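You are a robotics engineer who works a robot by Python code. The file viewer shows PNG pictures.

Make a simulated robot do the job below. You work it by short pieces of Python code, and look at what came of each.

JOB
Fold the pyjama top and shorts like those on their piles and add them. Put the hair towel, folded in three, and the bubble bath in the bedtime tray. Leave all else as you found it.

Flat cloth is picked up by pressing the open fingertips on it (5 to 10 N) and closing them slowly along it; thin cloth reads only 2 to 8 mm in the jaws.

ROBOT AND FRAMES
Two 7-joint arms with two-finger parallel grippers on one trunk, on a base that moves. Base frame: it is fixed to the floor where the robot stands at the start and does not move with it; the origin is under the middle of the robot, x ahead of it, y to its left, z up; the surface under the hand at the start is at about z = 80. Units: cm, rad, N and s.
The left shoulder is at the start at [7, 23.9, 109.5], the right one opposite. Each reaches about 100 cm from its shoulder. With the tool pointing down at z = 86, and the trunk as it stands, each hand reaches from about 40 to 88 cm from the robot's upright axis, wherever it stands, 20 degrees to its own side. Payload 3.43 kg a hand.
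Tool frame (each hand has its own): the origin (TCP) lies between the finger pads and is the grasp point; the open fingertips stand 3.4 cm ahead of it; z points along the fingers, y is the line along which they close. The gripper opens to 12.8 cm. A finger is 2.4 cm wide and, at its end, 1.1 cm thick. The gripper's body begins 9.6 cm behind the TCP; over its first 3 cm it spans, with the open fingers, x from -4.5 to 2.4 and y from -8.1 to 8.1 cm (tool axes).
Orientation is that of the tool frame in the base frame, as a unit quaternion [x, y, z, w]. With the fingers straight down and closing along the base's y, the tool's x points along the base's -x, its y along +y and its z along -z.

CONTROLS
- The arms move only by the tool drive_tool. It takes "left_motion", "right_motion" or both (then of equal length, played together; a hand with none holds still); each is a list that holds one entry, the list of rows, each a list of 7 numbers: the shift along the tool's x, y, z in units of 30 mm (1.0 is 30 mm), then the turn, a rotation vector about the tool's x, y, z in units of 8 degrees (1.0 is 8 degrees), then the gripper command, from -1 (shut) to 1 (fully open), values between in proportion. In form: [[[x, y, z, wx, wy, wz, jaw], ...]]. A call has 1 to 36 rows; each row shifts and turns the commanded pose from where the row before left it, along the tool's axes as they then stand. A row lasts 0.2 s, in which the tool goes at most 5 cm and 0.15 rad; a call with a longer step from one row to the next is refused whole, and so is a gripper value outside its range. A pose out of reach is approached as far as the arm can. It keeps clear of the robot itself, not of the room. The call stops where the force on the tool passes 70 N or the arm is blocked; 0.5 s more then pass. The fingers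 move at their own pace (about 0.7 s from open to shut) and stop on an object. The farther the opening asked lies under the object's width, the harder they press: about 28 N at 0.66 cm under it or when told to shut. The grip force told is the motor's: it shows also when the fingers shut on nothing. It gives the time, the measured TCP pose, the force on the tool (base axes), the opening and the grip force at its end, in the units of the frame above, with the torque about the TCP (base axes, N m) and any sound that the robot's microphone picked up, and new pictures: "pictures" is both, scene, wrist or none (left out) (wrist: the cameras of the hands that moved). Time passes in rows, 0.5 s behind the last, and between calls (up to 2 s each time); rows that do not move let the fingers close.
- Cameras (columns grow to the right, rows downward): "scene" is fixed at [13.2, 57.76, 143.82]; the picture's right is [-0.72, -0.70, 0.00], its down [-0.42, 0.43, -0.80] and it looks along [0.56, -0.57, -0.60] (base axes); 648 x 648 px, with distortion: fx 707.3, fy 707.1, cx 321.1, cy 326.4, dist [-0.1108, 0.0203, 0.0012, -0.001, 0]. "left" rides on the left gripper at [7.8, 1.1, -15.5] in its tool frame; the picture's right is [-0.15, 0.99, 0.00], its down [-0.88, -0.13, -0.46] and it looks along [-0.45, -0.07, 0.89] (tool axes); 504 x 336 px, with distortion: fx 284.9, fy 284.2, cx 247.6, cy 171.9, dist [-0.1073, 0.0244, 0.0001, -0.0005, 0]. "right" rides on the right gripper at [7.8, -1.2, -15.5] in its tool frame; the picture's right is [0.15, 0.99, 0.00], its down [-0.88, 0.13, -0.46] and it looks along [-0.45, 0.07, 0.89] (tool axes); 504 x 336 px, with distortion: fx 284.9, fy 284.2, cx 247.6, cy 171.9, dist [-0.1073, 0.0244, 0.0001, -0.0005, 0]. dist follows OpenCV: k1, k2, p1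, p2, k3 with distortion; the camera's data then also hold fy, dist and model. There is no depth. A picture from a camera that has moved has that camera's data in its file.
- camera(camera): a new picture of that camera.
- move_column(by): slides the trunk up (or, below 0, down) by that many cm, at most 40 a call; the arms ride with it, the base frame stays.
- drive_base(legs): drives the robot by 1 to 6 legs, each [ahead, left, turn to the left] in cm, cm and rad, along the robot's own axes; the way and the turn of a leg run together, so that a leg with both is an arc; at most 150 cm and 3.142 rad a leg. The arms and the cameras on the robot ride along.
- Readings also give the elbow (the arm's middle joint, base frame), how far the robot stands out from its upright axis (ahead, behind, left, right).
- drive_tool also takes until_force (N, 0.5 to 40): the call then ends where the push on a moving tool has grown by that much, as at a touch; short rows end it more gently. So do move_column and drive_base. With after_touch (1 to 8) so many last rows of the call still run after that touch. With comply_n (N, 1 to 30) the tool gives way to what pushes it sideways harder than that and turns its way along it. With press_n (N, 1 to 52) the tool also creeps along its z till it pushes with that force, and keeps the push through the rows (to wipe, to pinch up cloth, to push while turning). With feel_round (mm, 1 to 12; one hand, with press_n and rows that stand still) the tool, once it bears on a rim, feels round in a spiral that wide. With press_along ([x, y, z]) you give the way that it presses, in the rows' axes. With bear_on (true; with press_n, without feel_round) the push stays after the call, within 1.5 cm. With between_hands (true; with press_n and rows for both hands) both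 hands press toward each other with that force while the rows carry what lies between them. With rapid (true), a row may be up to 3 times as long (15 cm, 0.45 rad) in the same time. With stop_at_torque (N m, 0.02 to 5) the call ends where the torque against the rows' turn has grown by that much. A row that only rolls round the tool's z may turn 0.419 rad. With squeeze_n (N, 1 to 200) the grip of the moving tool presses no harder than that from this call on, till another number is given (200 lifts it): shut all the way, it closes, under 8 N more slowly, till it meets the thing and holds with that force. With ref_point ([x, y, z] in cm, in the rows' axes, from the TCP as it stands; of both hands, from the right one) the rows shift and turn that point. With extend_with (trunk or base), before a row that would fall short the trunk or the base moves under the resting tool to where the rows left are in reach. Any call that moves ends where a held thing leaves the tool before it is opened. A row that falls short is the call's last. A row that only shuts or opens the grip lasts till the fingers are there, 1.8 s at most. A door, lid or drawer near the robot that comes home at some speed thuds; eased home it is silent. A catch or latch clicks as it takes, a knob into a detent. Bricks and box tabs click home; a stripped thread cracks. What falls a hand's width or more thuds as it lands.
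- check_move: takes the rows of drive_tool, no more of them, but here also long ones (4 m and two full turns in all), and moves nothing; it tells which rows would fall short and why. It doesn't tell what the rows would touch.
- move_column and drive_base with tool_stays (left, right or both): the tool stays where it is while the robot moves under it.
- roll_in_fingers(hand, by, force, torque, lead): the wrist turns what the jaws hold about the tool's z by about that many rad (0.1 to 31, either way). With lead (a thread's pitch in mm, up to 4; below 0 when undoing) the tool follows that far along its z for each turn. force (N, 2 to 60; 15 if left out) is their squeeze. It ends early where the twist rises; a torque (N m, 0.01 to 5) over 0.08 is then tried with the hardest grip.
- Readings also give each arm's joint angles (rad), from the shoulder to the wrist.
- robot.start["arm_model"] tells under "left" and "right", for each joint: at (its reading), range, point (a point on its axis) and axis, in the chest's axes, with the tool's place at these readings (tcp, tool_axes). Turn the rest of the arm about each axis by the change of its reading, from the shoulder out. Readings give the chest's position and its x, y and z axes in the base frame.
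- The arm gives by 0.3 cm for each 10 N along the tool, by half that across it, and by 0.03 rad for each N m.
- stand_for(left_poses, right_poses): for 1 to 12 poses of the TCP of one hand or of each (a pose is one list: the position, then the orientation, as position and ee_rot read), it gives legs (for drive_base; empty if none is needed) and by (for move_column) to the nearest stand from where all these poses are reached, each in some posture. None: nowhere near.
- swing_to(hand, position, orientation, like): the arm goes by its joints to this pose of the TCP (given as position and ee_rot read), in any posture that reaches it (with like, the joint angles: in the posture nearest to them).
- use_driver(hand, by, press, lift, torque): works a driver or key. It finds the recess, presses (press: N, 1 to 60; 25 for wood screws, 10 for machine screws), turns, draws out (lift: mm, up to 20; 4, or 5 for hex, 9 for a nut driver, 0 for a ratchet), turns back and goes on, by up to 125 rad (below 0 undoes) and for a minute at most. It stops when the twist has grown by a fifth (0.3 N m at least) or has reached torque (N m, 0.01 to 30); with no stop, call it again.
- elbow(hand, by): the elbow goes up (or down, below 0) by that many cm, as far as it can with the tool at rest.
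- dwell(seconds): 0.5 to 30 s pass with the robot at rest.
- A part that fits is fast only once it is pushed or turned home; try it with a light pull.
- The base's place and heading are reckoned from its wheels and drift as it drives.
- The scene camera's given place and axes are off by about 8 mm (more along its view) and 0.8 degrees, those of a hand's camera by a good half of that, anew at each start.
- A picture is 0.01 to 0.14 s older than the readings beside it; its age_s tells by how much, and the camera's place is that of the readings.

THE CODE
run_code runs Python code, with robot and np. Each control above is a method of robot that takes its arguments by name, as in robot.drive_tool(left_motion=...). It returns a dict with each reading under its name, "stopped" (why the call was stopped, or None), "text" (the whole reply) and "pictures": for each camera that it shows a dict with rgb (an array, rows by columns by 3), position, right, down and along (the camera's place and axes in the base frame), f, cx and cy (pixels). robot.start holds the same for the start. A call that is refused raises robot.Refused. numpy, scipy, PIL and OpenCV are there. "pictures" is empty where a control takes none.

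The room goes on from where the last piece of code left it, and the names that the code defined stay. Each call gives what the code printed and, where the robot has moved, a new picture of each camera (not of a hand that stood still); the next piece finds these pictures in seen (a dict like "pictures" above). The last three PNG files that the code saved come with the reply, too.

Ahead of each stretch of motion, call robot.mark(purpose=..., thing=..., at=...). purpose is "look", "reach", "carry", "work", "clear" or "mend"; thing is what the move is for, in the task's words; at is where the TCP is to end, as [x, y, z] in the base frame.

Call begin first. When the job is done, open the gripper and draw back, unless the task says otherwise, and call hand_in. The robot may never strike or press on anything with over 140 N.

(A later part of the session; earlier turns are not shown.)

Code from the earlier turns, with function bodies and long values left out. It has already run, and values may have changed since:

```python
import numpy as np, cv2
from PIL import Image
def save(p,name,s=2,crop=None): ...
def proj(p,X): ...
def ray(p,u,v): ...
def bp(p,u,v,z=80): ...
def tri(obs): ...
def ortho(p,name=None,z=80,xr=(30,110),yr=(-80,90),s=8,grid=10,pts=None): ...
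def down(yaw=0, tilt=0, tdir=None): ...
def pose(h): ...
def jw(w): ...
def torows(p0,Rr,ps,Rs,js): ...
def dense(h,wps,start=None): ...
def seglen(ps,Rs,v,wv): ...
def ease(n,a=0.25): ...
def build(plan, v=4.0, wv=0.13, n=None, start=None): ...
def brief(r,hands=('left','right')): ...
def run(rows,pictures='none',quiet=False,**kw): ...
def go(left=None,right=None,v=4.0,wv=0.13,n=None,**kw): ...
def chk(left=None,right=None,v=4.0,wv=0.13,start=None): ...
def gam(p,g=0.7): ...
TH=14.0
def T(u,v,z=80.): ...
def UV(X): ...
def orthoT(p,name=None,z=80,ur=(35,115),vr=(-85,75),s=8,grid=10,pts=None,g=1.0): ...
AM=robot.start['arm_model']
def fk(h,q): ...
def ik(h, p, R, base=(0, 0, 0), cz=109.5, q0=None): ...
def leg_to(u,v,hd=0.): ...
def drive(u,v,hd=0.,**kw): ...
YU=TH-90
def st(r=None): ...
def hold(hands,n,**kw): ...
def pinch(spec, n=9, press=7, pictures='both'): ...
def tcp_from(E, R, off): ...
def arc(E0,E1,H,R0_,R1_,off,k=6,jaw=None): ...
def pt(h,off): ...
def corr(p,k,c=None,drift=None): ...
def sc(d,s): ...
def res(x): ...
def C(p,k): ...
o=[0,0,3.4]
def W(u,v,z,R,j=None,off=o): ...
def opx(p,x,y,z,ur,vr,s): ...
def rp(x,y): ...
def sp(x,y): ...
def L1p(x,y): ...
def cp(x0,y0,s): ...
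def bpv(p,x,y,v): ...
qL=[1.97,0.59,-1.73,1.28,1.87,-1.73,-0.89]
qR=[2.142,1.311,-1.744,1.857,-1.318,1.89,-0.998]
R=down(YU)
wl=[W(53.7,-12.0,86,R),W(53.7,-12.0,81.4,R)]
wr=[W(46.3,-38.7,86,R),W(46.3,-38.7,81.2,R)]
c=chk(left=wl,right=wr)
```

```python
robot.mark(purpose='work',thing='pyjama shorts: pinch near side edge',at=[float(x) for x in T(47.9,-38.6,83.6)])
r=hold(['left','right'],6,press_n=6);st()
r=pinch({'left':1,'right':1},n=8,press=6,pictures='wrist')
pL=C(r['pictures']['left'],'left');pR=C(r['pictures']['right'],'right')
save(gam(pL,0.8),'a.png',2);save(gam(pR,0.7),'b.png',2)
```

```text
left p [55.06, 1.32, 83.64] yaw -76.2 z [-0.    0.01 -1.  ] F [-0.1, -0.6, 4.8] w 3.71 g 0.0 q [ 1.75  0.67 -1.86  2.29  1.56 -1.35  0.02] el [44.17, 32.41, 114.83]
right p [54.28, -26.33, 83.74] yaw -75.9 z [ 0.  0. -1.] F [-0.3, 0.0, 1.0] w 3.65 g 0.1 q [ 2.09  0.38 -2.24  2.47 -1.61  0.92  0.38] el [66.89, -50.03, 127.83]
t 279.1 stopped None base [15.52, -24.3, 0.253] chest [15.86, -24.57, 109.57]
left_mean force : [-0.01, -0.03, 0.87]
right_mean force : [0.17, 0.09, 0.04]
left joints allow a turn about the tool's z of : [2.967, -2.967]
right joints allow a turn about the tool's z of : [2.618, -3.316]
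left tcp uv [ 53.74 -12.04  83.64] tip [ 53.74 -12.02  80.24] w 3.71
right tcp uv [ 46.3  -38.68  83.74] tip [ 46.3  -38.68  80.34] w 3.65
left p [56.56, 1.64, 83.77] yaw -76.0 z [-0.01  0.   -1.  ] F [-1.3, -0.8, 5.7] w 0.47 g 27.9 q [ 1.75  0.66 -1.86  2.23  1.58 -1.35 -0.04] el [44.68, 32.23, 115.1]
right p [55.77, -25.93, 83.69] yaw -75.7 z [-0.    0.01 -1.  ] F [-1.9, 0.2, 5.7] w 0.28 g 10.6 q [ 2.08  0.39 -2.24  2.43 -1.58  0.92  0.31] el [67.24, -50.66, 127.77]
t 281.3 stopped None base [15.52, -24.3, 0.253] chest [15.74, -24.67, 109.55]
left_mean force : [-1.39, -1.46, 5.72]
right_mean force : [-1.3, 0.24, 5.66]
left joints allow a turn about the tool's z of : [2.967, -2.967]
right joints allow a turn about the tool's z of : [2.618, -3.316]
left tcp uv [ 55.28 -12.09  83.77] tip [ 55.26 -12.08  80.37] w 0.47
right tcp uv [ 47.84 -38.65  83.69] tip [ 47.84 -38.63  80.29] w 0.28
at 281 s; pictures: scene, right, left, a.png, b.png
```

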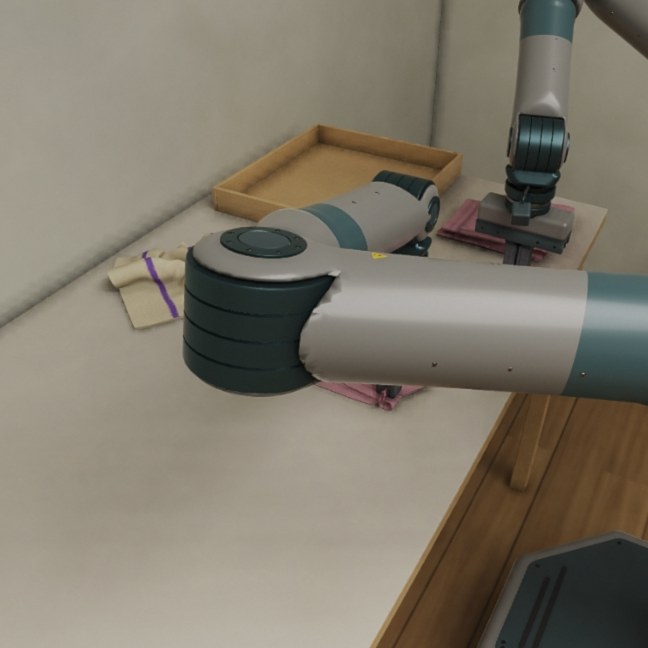

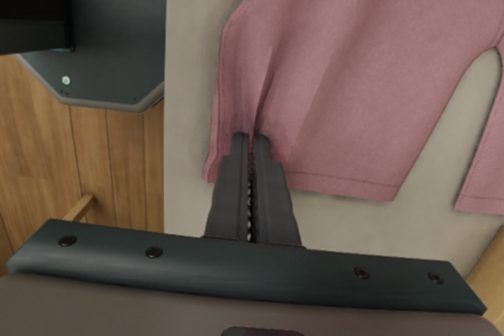

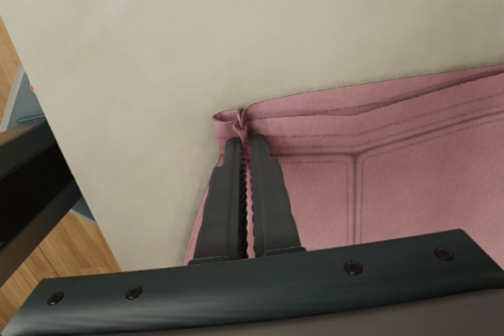

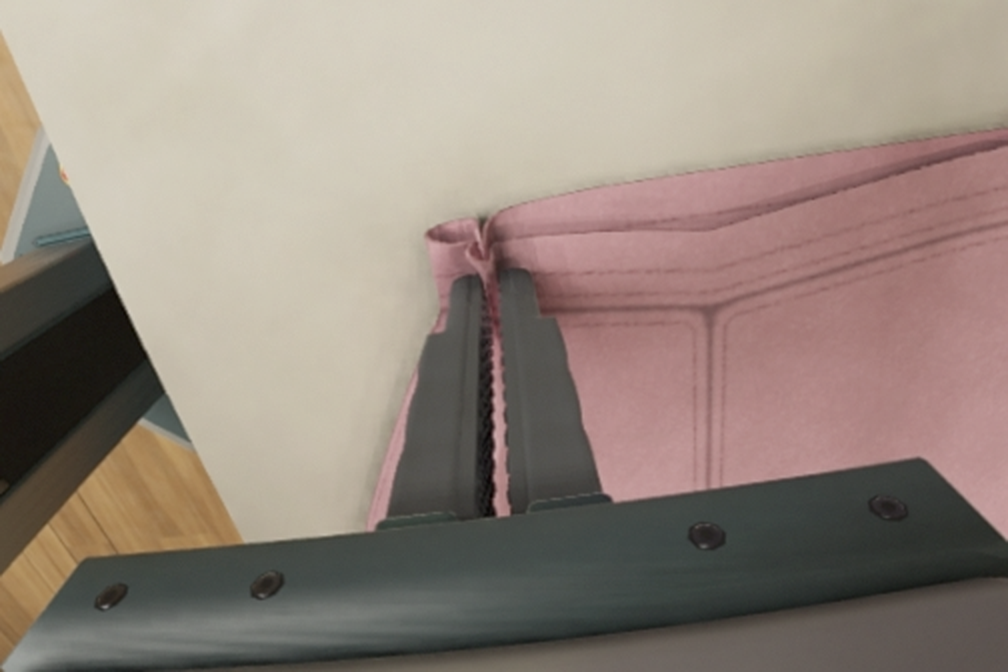

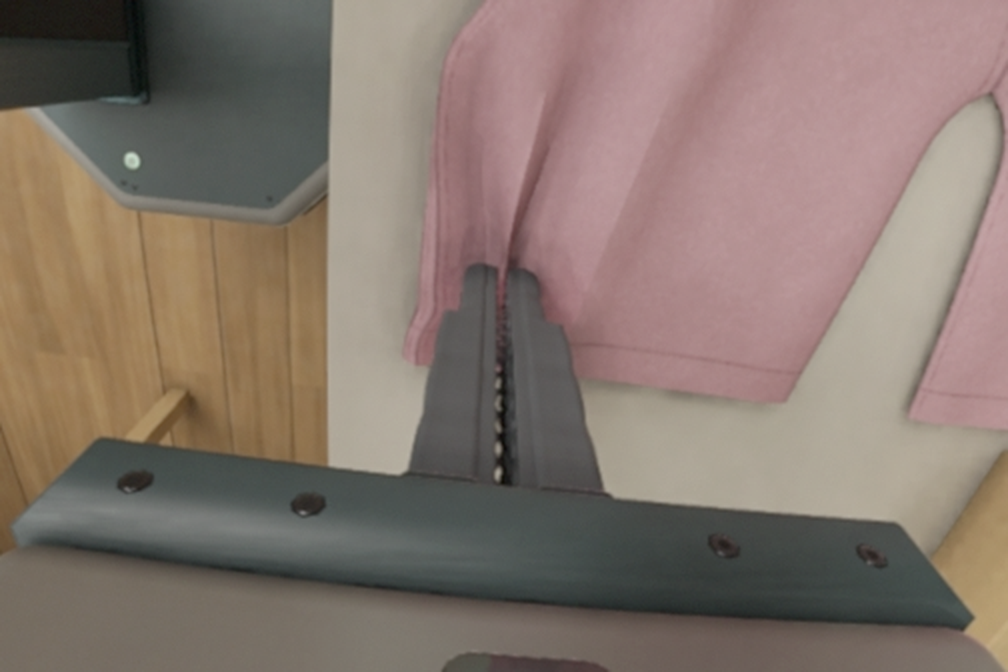

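```python
EL0=pt('left',o);ER0=pt('right',o)
EL1=T(70.8,-11.6,82.4);ER1=T(78.6,-38.0,82.2)
wl=arc(EL0,EL1,6.5,down(YU),down(YU,38,TH+180),o,k=8)
wr=arc(ER0,ER1,11.5,down(YU),down(YU,26,TH+180),o,k=8)
c=chk(left=wl,right=wr,v=2.5)
robot.mark(purpose='work',thing='pyjama shorts: fold leg on leg',at=[float(x) for x in wr[-1][0]])
if 'every row is in reach' in c['text']:
    r=go(left=wl[:7],right=wr[:7],v=2.2,pictures='both');st()
    pL=C(r['pictures']['left'],'left');pR=C(r['pictures']['right'],'right')
    save(gam(pL,0.8),'a.png',2);save(gam(pR,0.7),'b.png',2)
```

```text
every row is in reach
left p [72.9, 6.11, 87.59] yaw -75.8 z [-0.52 -0.13 -0.84] F [0.2, -1.7, -0.7] w 0.45 g 28.1 q [ 1.65  0.34 -1.79  1.09  2.1  -1.86 -0.82] el [53.39, 21.37, 111.87]
right p [85.63, -17.86, 89.43] yaw -76.2 z [-0.38 -0.1  -0.92] F [-1.2, -0.4, -0.8] w 0.27 g 10.9 q [ 1.77  0.15 -2.06  0.85 -0.89  1.7  -0.96] el [70.26, -39.19, 116.72]
t 285.9 stopped None base [15.52, -24.3, 0.253] chest [16.19, -24.66, 109.42]
left joints allow a turn about the tool's z of : [2.094, -4.014]
right joints allow a turn about the tool's z of : [4.014, -2.094]
left tcp uv [ 72.21 -11.71  87.59] tip [ 70.38 -11.7   84.73] w 0.45
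right tcp uv [ 78.77 -38.05  89.43] tip [ 77.43 -38.06  86.3 ] w 0.27
at 286 s; pictures: scene, right, left, a.png, b.png
```

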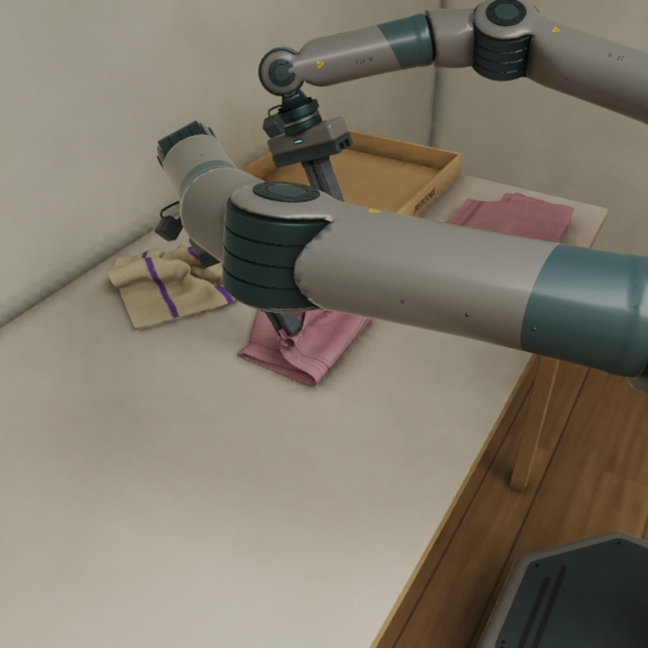

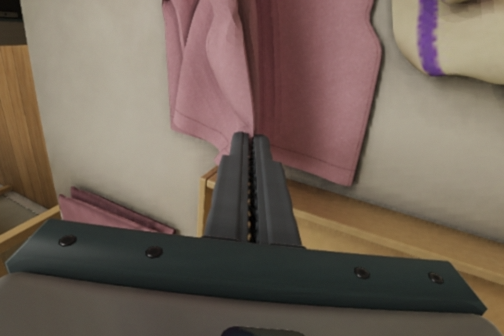

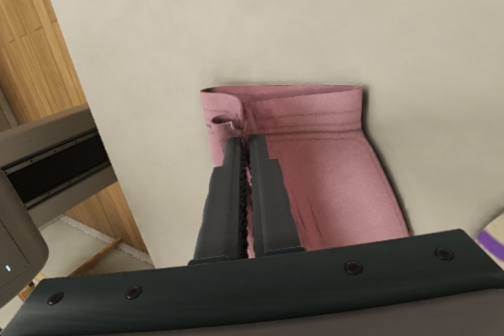

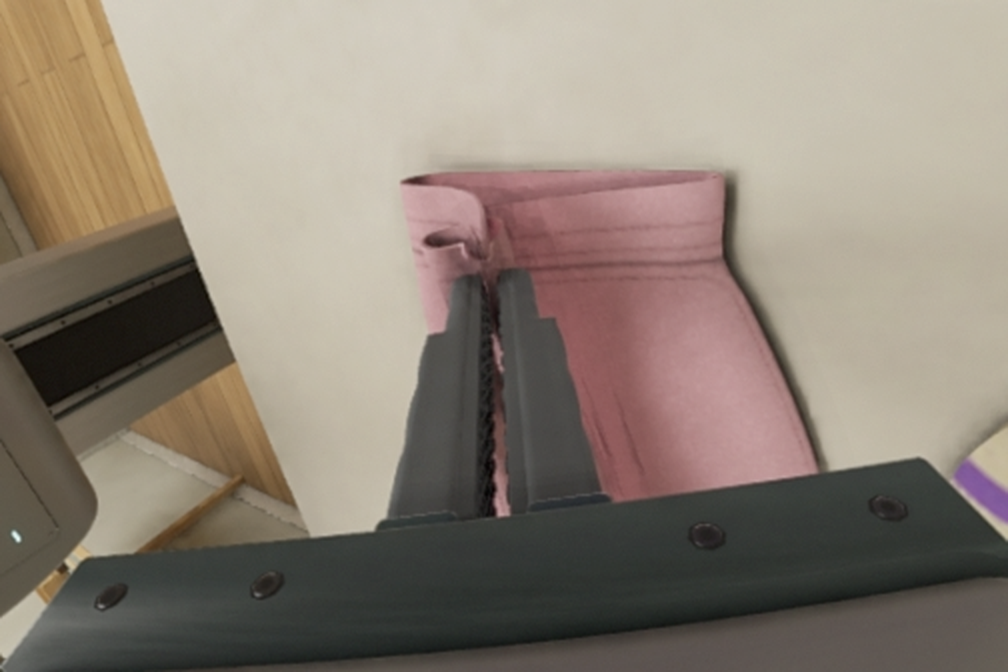

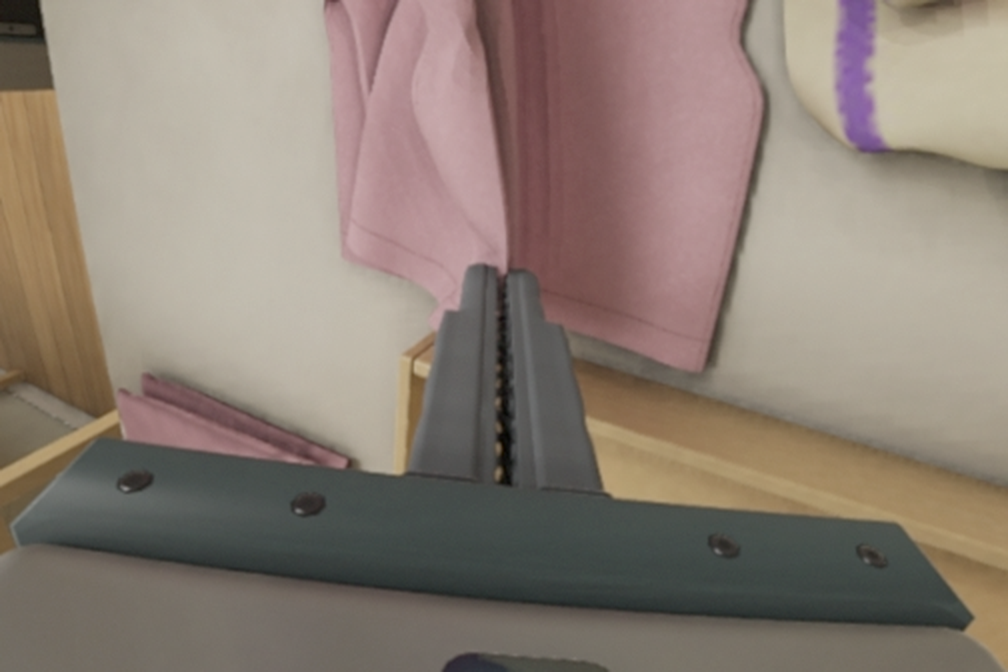

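```python
orthoT(pL,'a.png',z=80.6,ur=(55,92),vr=(-40,0),s=22,grid=5,g=0.8)
orthoT(pR,'b.png',z=80.6,ur=(55,92),vr=(-55,-15),s=22,grid=5,g=0.7)
ps=C(r['pictures']['scene'],'scene');save(gam(ps,0.8),'c.png',6,(225,280,385,400))
```

```text
at 286 s; pictures: a.png, b.png, c.png
```

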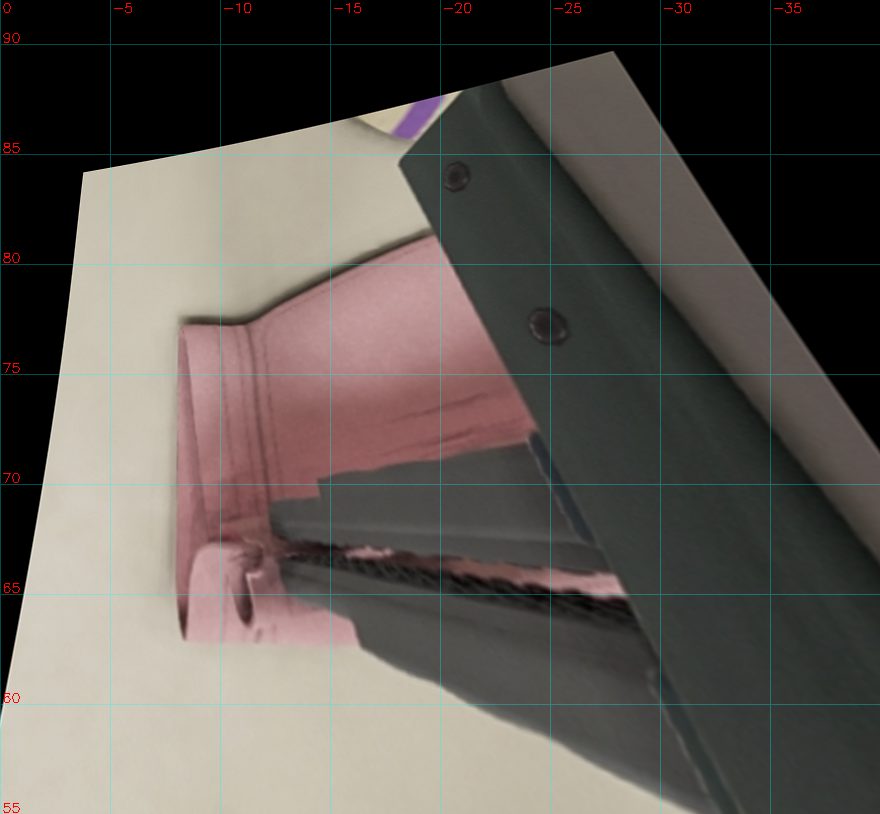

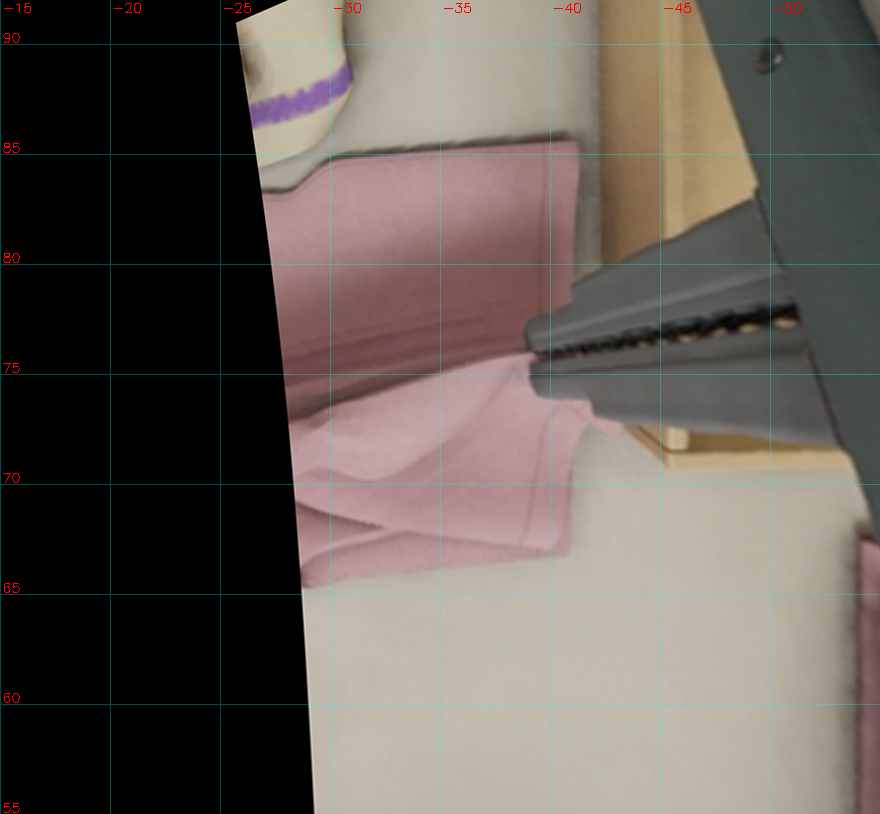

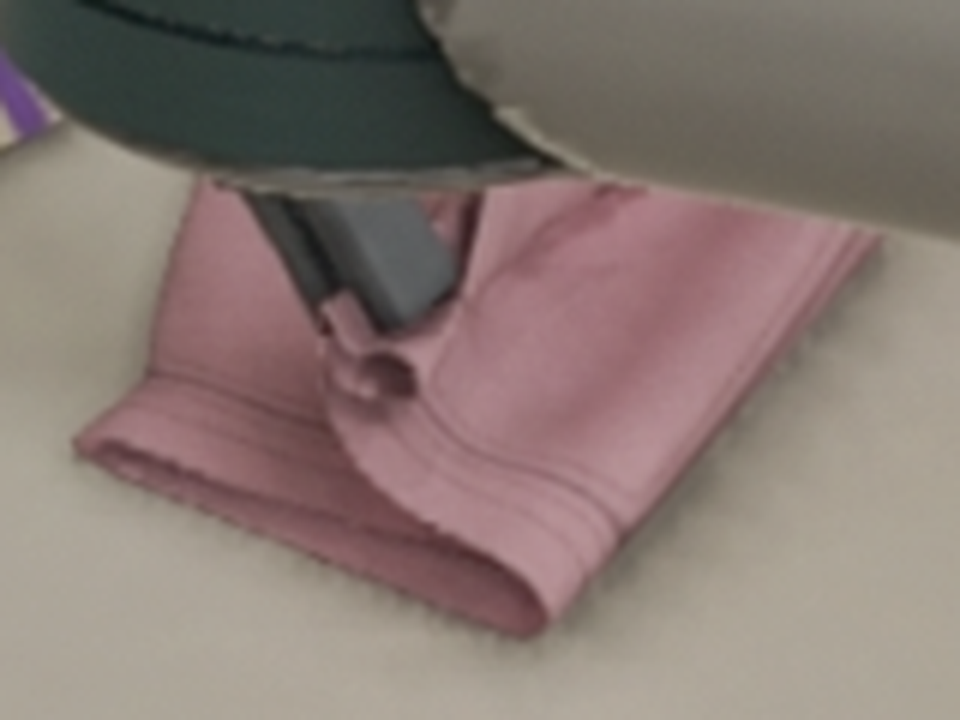

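```python
RL=down(YU,38,TH+180);RR=down(YU,26,TH+180)
wl=[W(71.4,-11.4,82.6,RL)];wr=[W(78.8,-37.9,82.4,RR)]
go(left=wl,right=wr,v=1.5,quiet=True)
wl=[W(72.5,-11.4,83.3,RL,jw(3.0))];wr=[W(80.0,-37.9,82.9,RR,jw(3.0))]
r=go(left=wl,right=wr,n=4,pictures='both');st()
pL=C(r['pictures']['left'],'left');pR=C(r['pictures']['right'],'right')
save(gam(pL,0.8),'a.png',2);save(gam(pR,0.7),'b.png',2)
ps=C(r['pictures']['scene'],'scene');save(gam(ps,0.8),'c.png',6,(225,280,385,400))
```

```text
left p [75.02, 6.92, 85.77] yaw -76.1 z [-0.6  -0.15 -0.78] F [0.6, -0.5, 0.1] w 3.02 g 0.2 q [ 1.58  0.22 -1.8   0.78  2.09 -1.99 -0.99] el [55.95, 17.18, 109.16]
right p [88.32, -16.99, 85.85] yaw -75.8 z [-0.43 -0.11 -0.9 ] F [-0.2, 0.0, 0.1] w 2.96 g 0.1 q [ 1.62 -0.04 -2.08  0.34 -0.92  1.88 -1.21] el [68.42, -31.01, 109.8]
t 289.1 stopped None base [15.52, -24.3, 0.253] chest [16.21, -24.64, 109.42]
left joints allow a turn about the tool's z of : [1.92, -4.189]
right joints allow a turn about the tool's z of : [4.363, -1.745]
left tcp uv [ 74.47 -11.43  85.77] tip [ 72.36 -11.44  83.1 ] w 3.02
right tcp uv [ 81.59 -37.85  85.85] tip [ 80.09 -37.86  82.8 ] w 2.96
at 289 s; pictures: scene, right, left, a.png, b.png, c.png
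```

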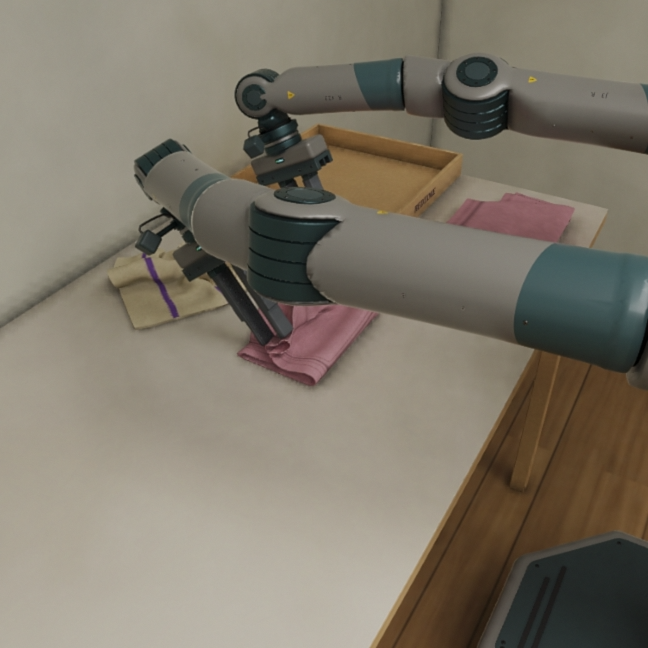

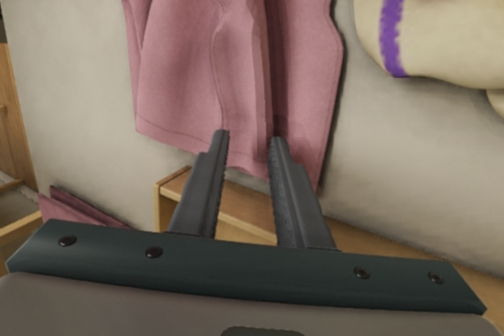

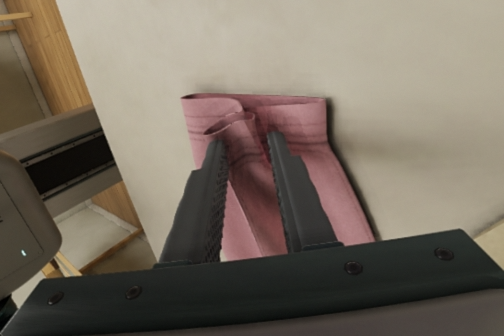

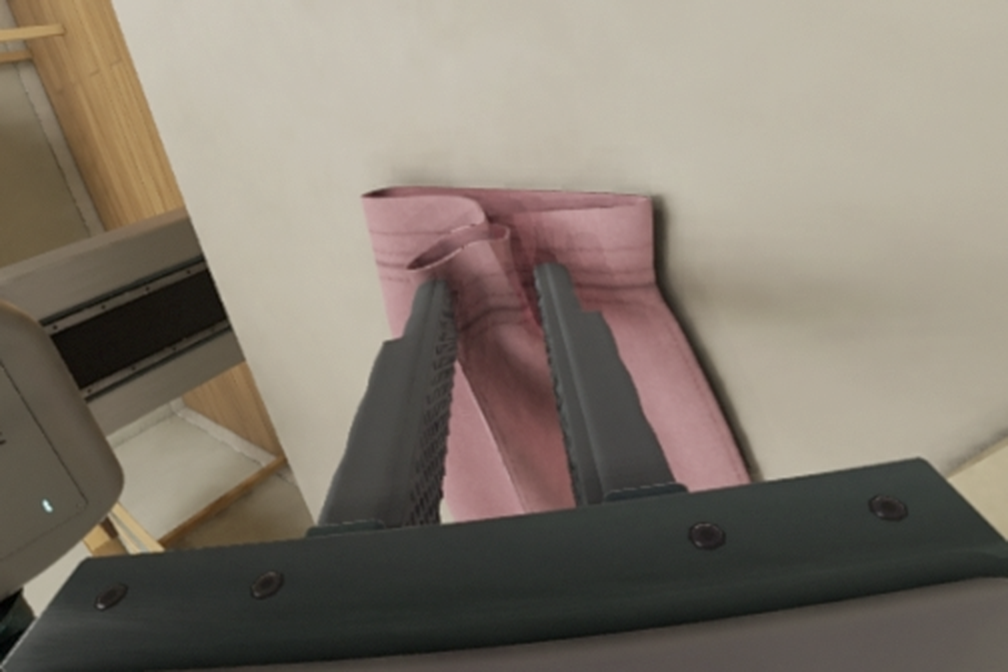

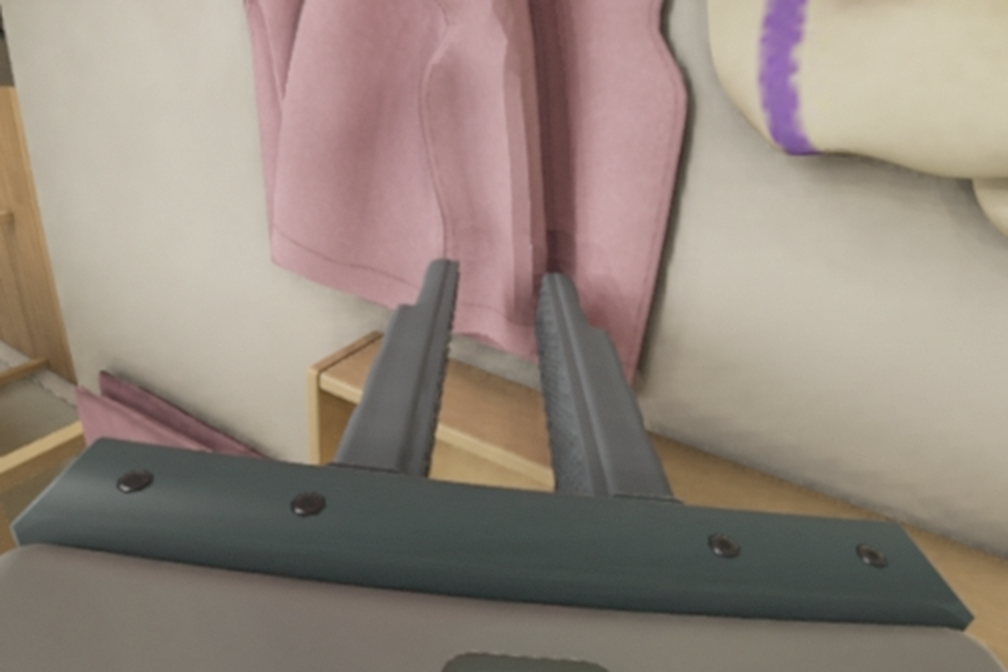

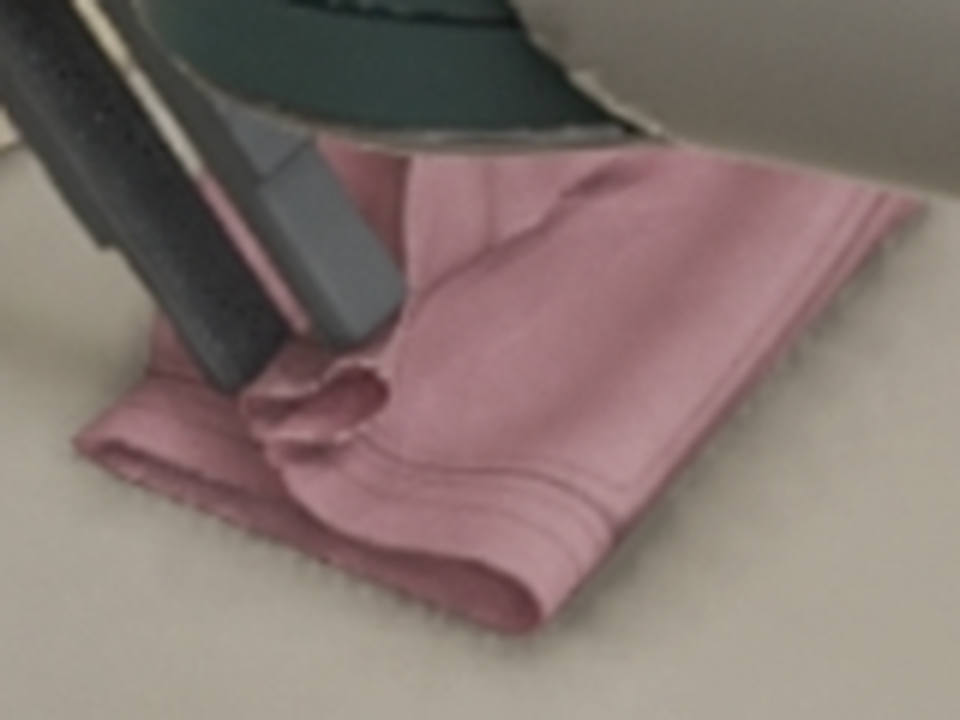

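```python
a=orthoT(pL,None,z=82.2,ur=(58,90),vr=(-27,0),s=20,grid=5,g=0.8)
b=orthoT(pR,None,z=82.0,ur=(58,90),vr=(-50,-23),s=20,grid=5,g=0.7)
Image.fromarray(np.hstack([a,b])).save('a.png')
```

```text
at 289 s; pictures: a.png
```

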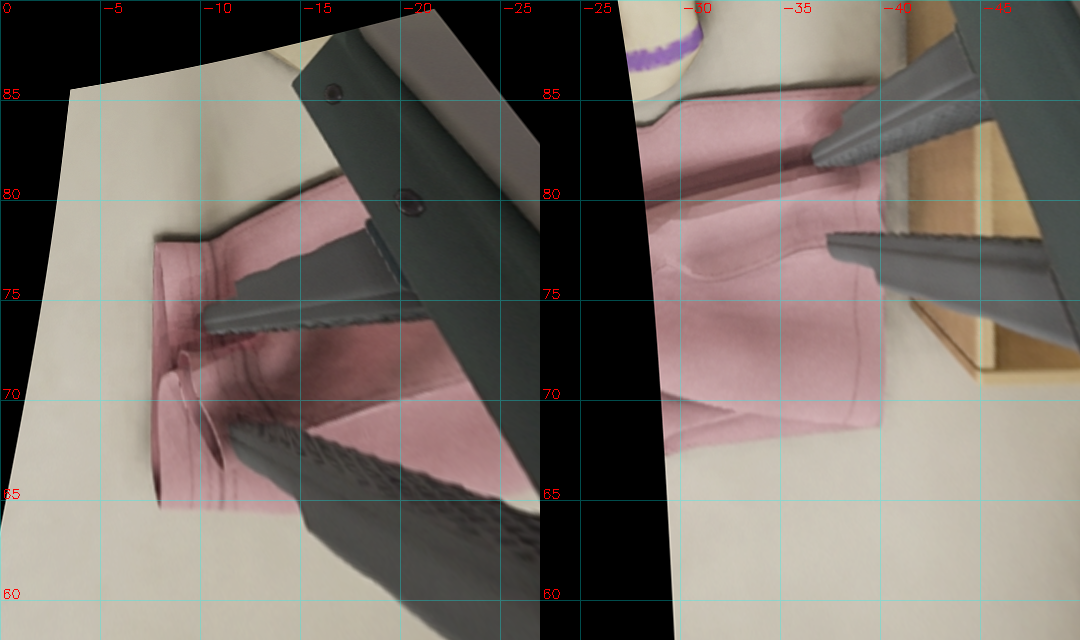

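```python
robot.mark(purpose='work',thing='pyjama shorts: brush side edge flat',at=[float(x) for x in T(85,-34,85)])
wl=[W(72.0,-12,87,down(YU,28,TH+180),jw(2.0)),W(67.0,-14,86,down(YU),-1)]
wr=[W(78.5,-36.5,86,down(YU,18,TH+180),jw(2.0)),W(73.5,-34.5,85,down(YU),-1)]
c=chk(left=wl,right=wr)
if 'every row is in reach' in c['text']:
    r=go(left=wl,right=wr,v=2.5,pictures='both');st()
    pL=C(r['pictures']['left'],'left');pR=C(r['pictures']['right'],'right')
    save(gam(pL,0.8),'a.png',2);save(gam(pR,0.7),'b.png',2)
    ps=C(r['pictures']['scene'],'scene');save(gam(ps,0.8),'c.png',6,(225,280,385,400))
```

```text
every row is in reach
left p [68.25, 2.8, 89.49] yaw -75.9 z [ 0.  0. -1.] F [0.2, 0.0, -0.2] w 0.01 g 21.9 q [ 1.82  0.56 -1.82  1.86  1.74 -1.41 -0.32] el [46.79, 28.68, 118.49]
right p [79.34, -15.74, 88.39] yaw -75.9 z [-0. -0. -1.] F [-0.2, 0.8, 0.2] w 0.01 g 21.9 q [ 1.99  0.28 -2.16  1.57 -1.13  1.14 -0.5 ] el [68.2, -45.39, 124.62]
t 291.2 stopped None base [15.52, -24.3, 0.253] chest [16.0, -24.54, 109.51]
left joints allow a turn about the tool's z of : [2.618, -3.665]
right joints allow a turn about the tool's z of : [3.665, -2.618]
left tcp uv [ 66.9  -13.79  89.49] tip [ 66.91 -13.79  86.09] w 0.01
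right tcp uv [ 73.18 -34.47  88.39] tip [ 73.17 -34.47  84.99] w 0.01
at 291 s; pictures: scene, right, left, a.png, b.png, c.png
```

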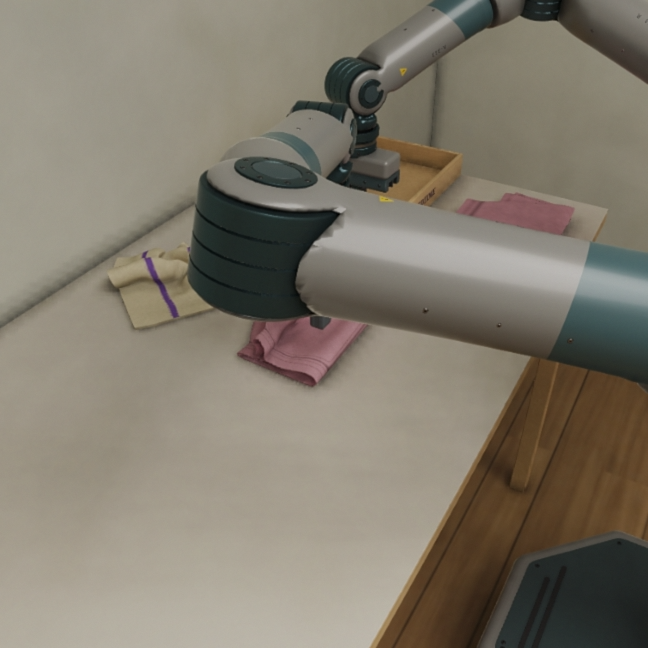

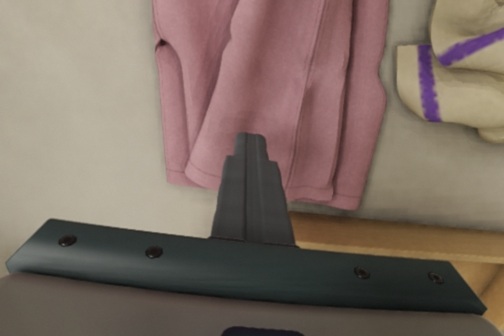

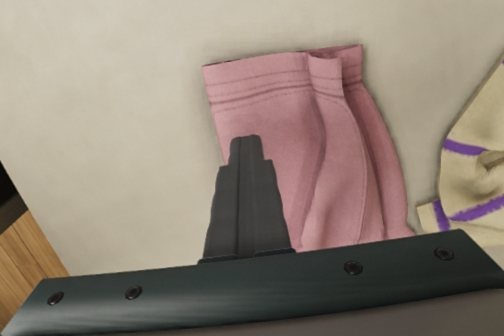

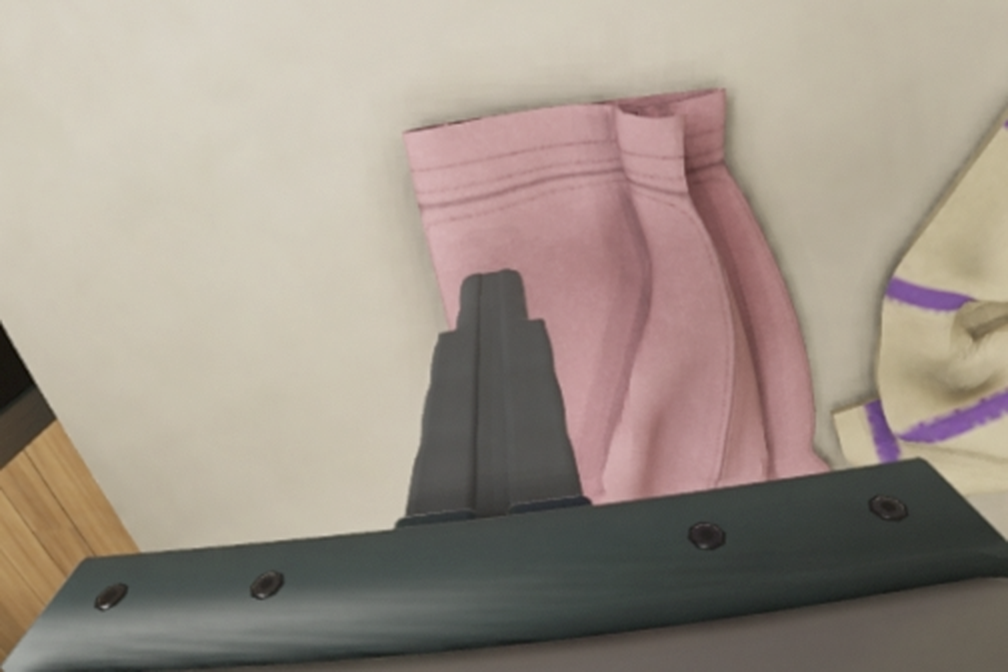

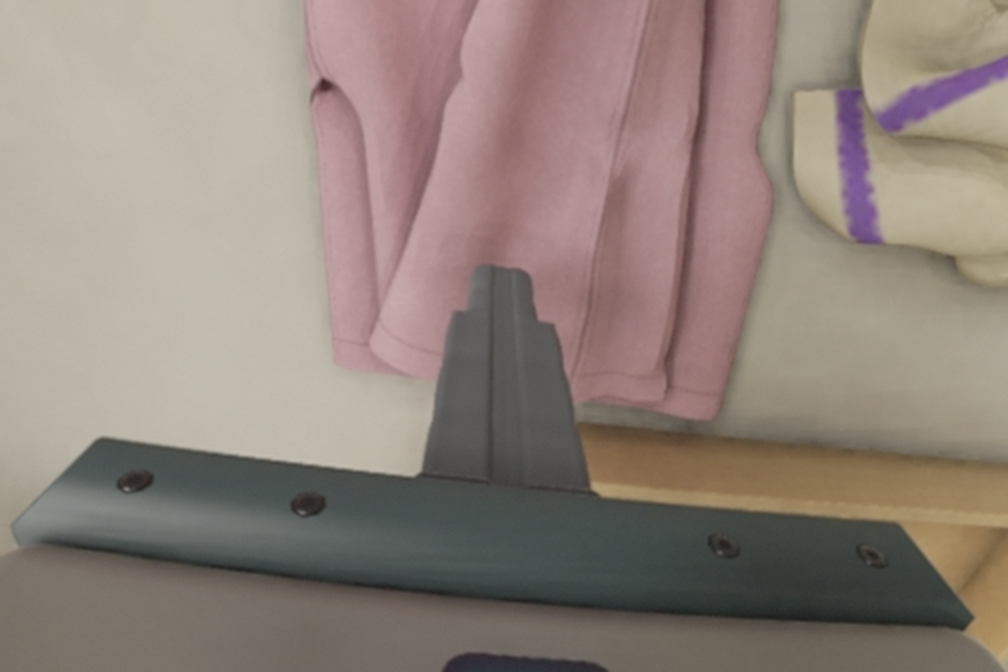

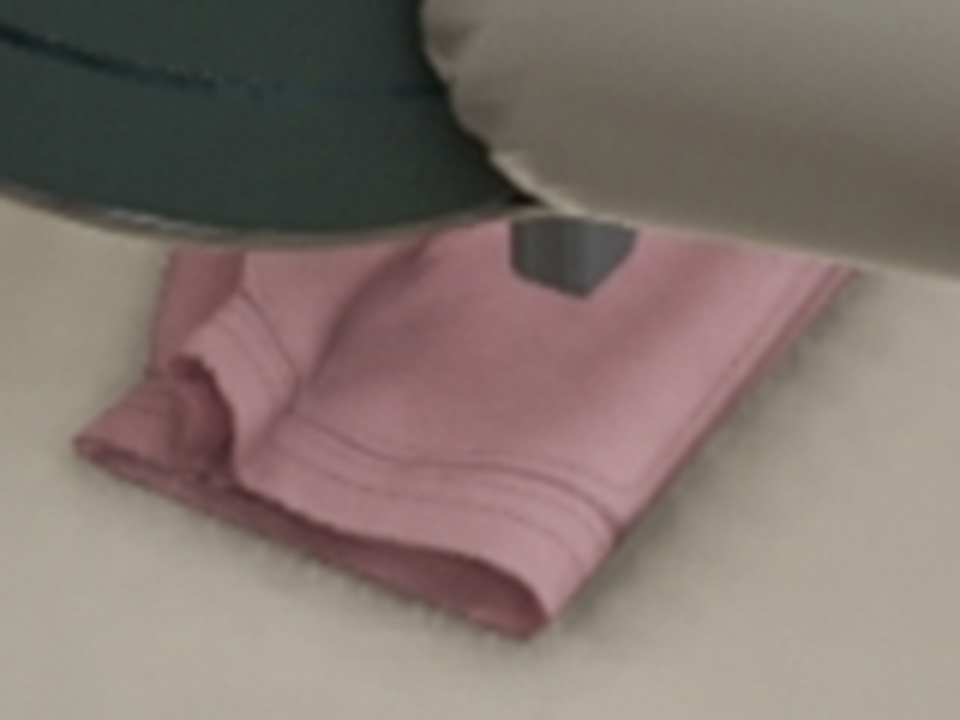

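```python
R=down(YU)
wl=[W(68.8,-13.5,82.6,R),W(72,-13.5,81.9,R),W(77.5,-13.5,81.7,R),W(79,-13.5,85,R)]
wr=[W(75.0,-34.5,82.2,R),W(78,-34.5,81.6,R),W(84.5,-34.5,81.4,R),W(86,-34.5,85,R)]
c=chk(left=wl,right=wr)
if 'every row is in reach' in c['text']:
    r=go(left=wl,right=wr,v=1.4,pictures='both');st()
    pL=C(r['pictures']['left'],'left');pR=C(r['pictures']['right'],'right')
    save(gam(pL,0.8),'a.png',2);save(gam(pR,0.7),'b.png',2)
    ps=C(r['pictures']['scene'],'scene');save(gam(ps,0.8),'c.png',6,(225,280,385,400))
```

```text
every row is in reach
left p [79.84, 5.91, 88.31] yaw -75.9 z [-0.  0. -1.] F [0.9, 0.2, -0.3] w 0.01 g 22.0 q [ 1.75  0.42 -1.81  1.38  1.76 -1.44 -0.65] el [51.6, 24.04, 116.09]
right p [91.89, -12.81, 88.49] yaw -76.1 z [ 0.  0. -1.] F [-0.6, 0.5, 0.8] w 0.01 g 21.1 q [ 1.82  0.12 -2.08  0.93 -1.08  1.35 -0.87] el [69.49, -38.19, 118.4]
t 294.7 stopped None base [15.52, -24.3, 0.253] chest [16.02, -24.53, 109.31]
left joints allow a turn about the tool's z of : [2.269, -3.84]
right joints allow a turn about the tool's z of : [4.014, -2.094]
left tcp uv [ 78.9  -13.58  88.31] tip [ 78.88 -13.57  84.91] w 0.01
right tcp uv [ 86.06 -34.66  88.49] tip [ 86.06 -34.66  85.09] w 0.01
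at 295 s; pictures: scene, right, left, a.png, b.png, c.png
```

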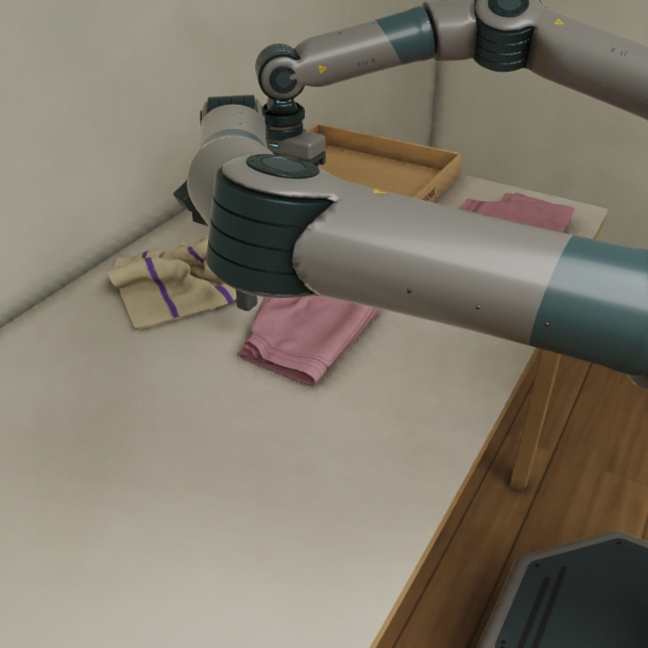

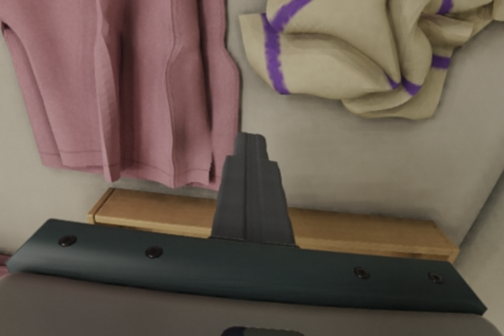

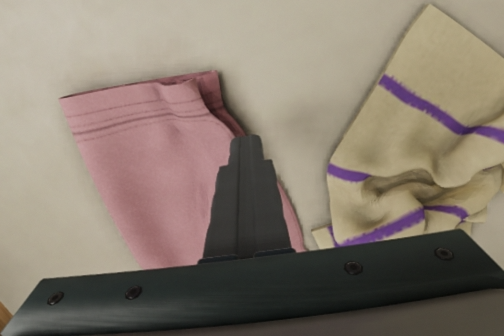

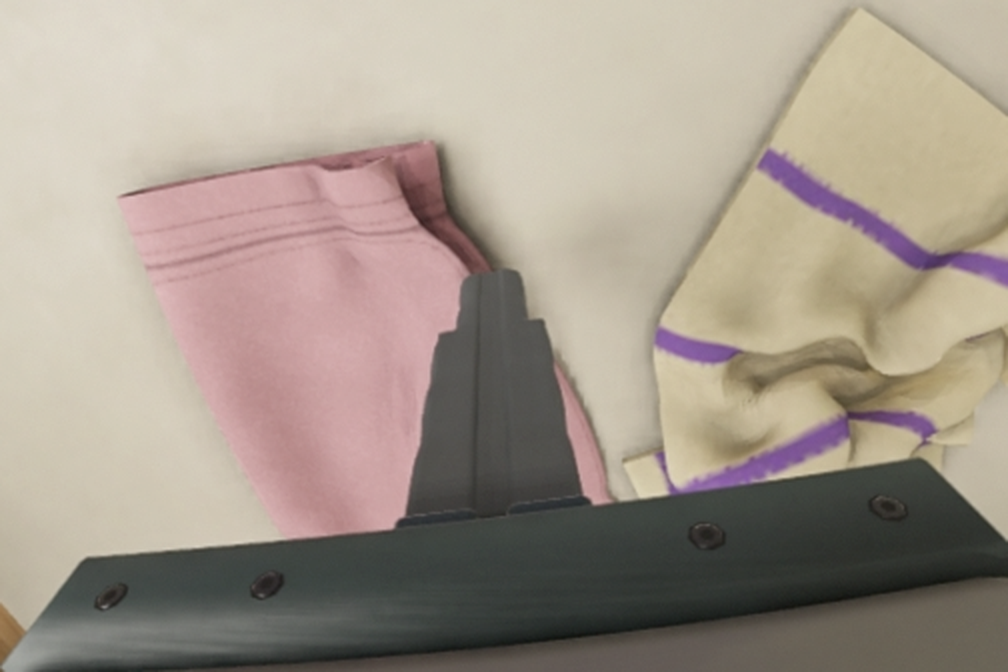

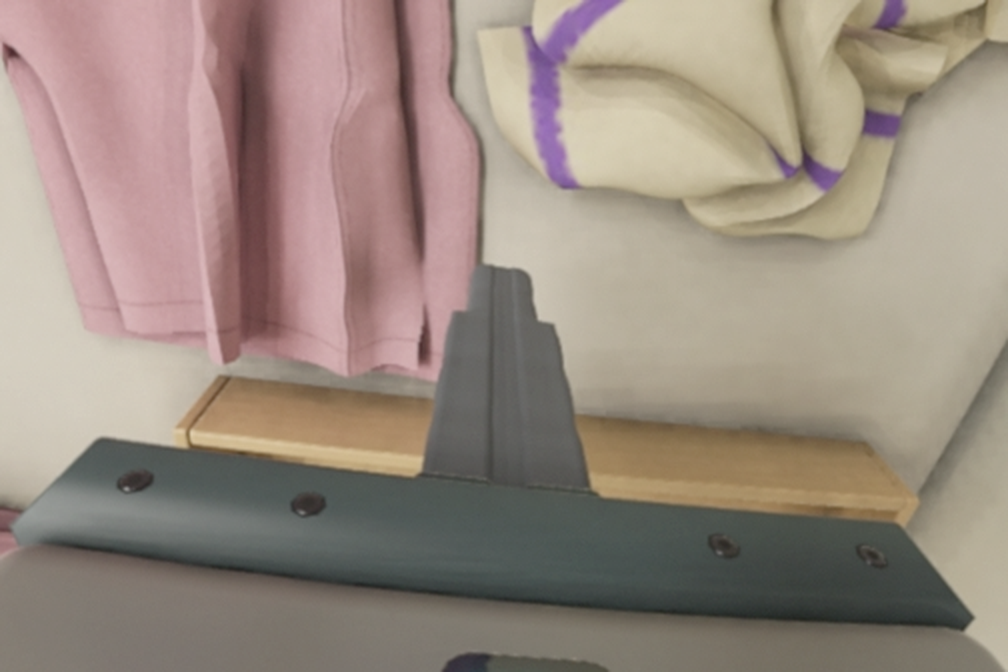

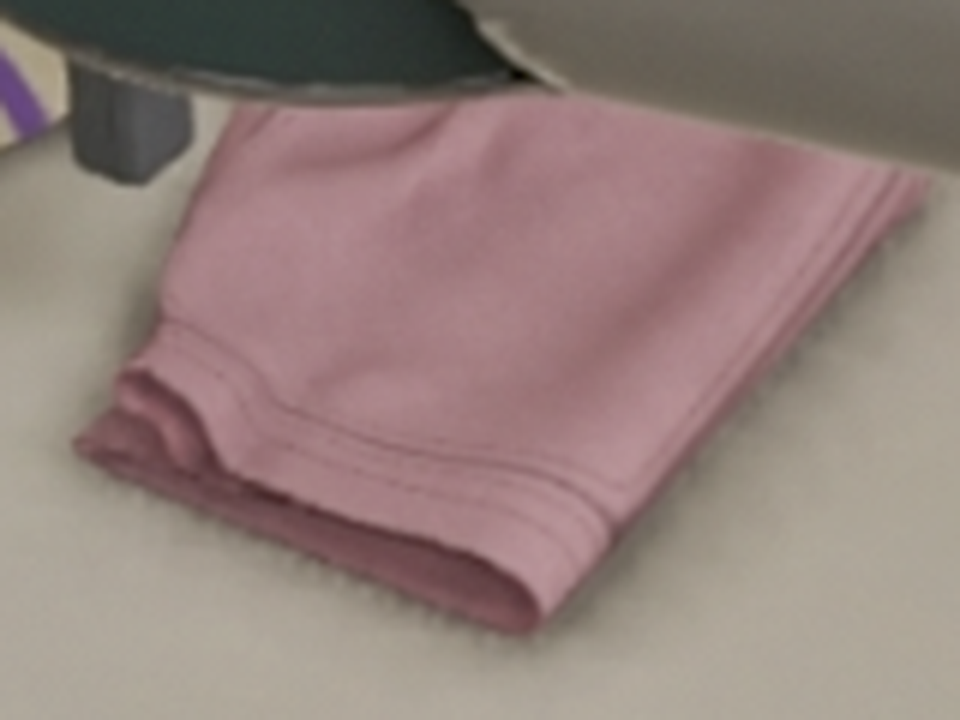

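```python
a=orthoT(pL,None,z=81.3,ur=(58,90),vr=(-27,0),s=20,grid=5,g=0.8)
b=orthoT(pR,None,z=81.3,ur=(58,90),vr=(-47,-20),s=20,grid=5,g=0.7)
Image.fromarray(np.hstack([a,b])).save('a.png')
save(gam(pR,0.7),'b.png',4.5,(0,0,260,200))
```

```text
at 295 s; pictures: a.png, b.png
```

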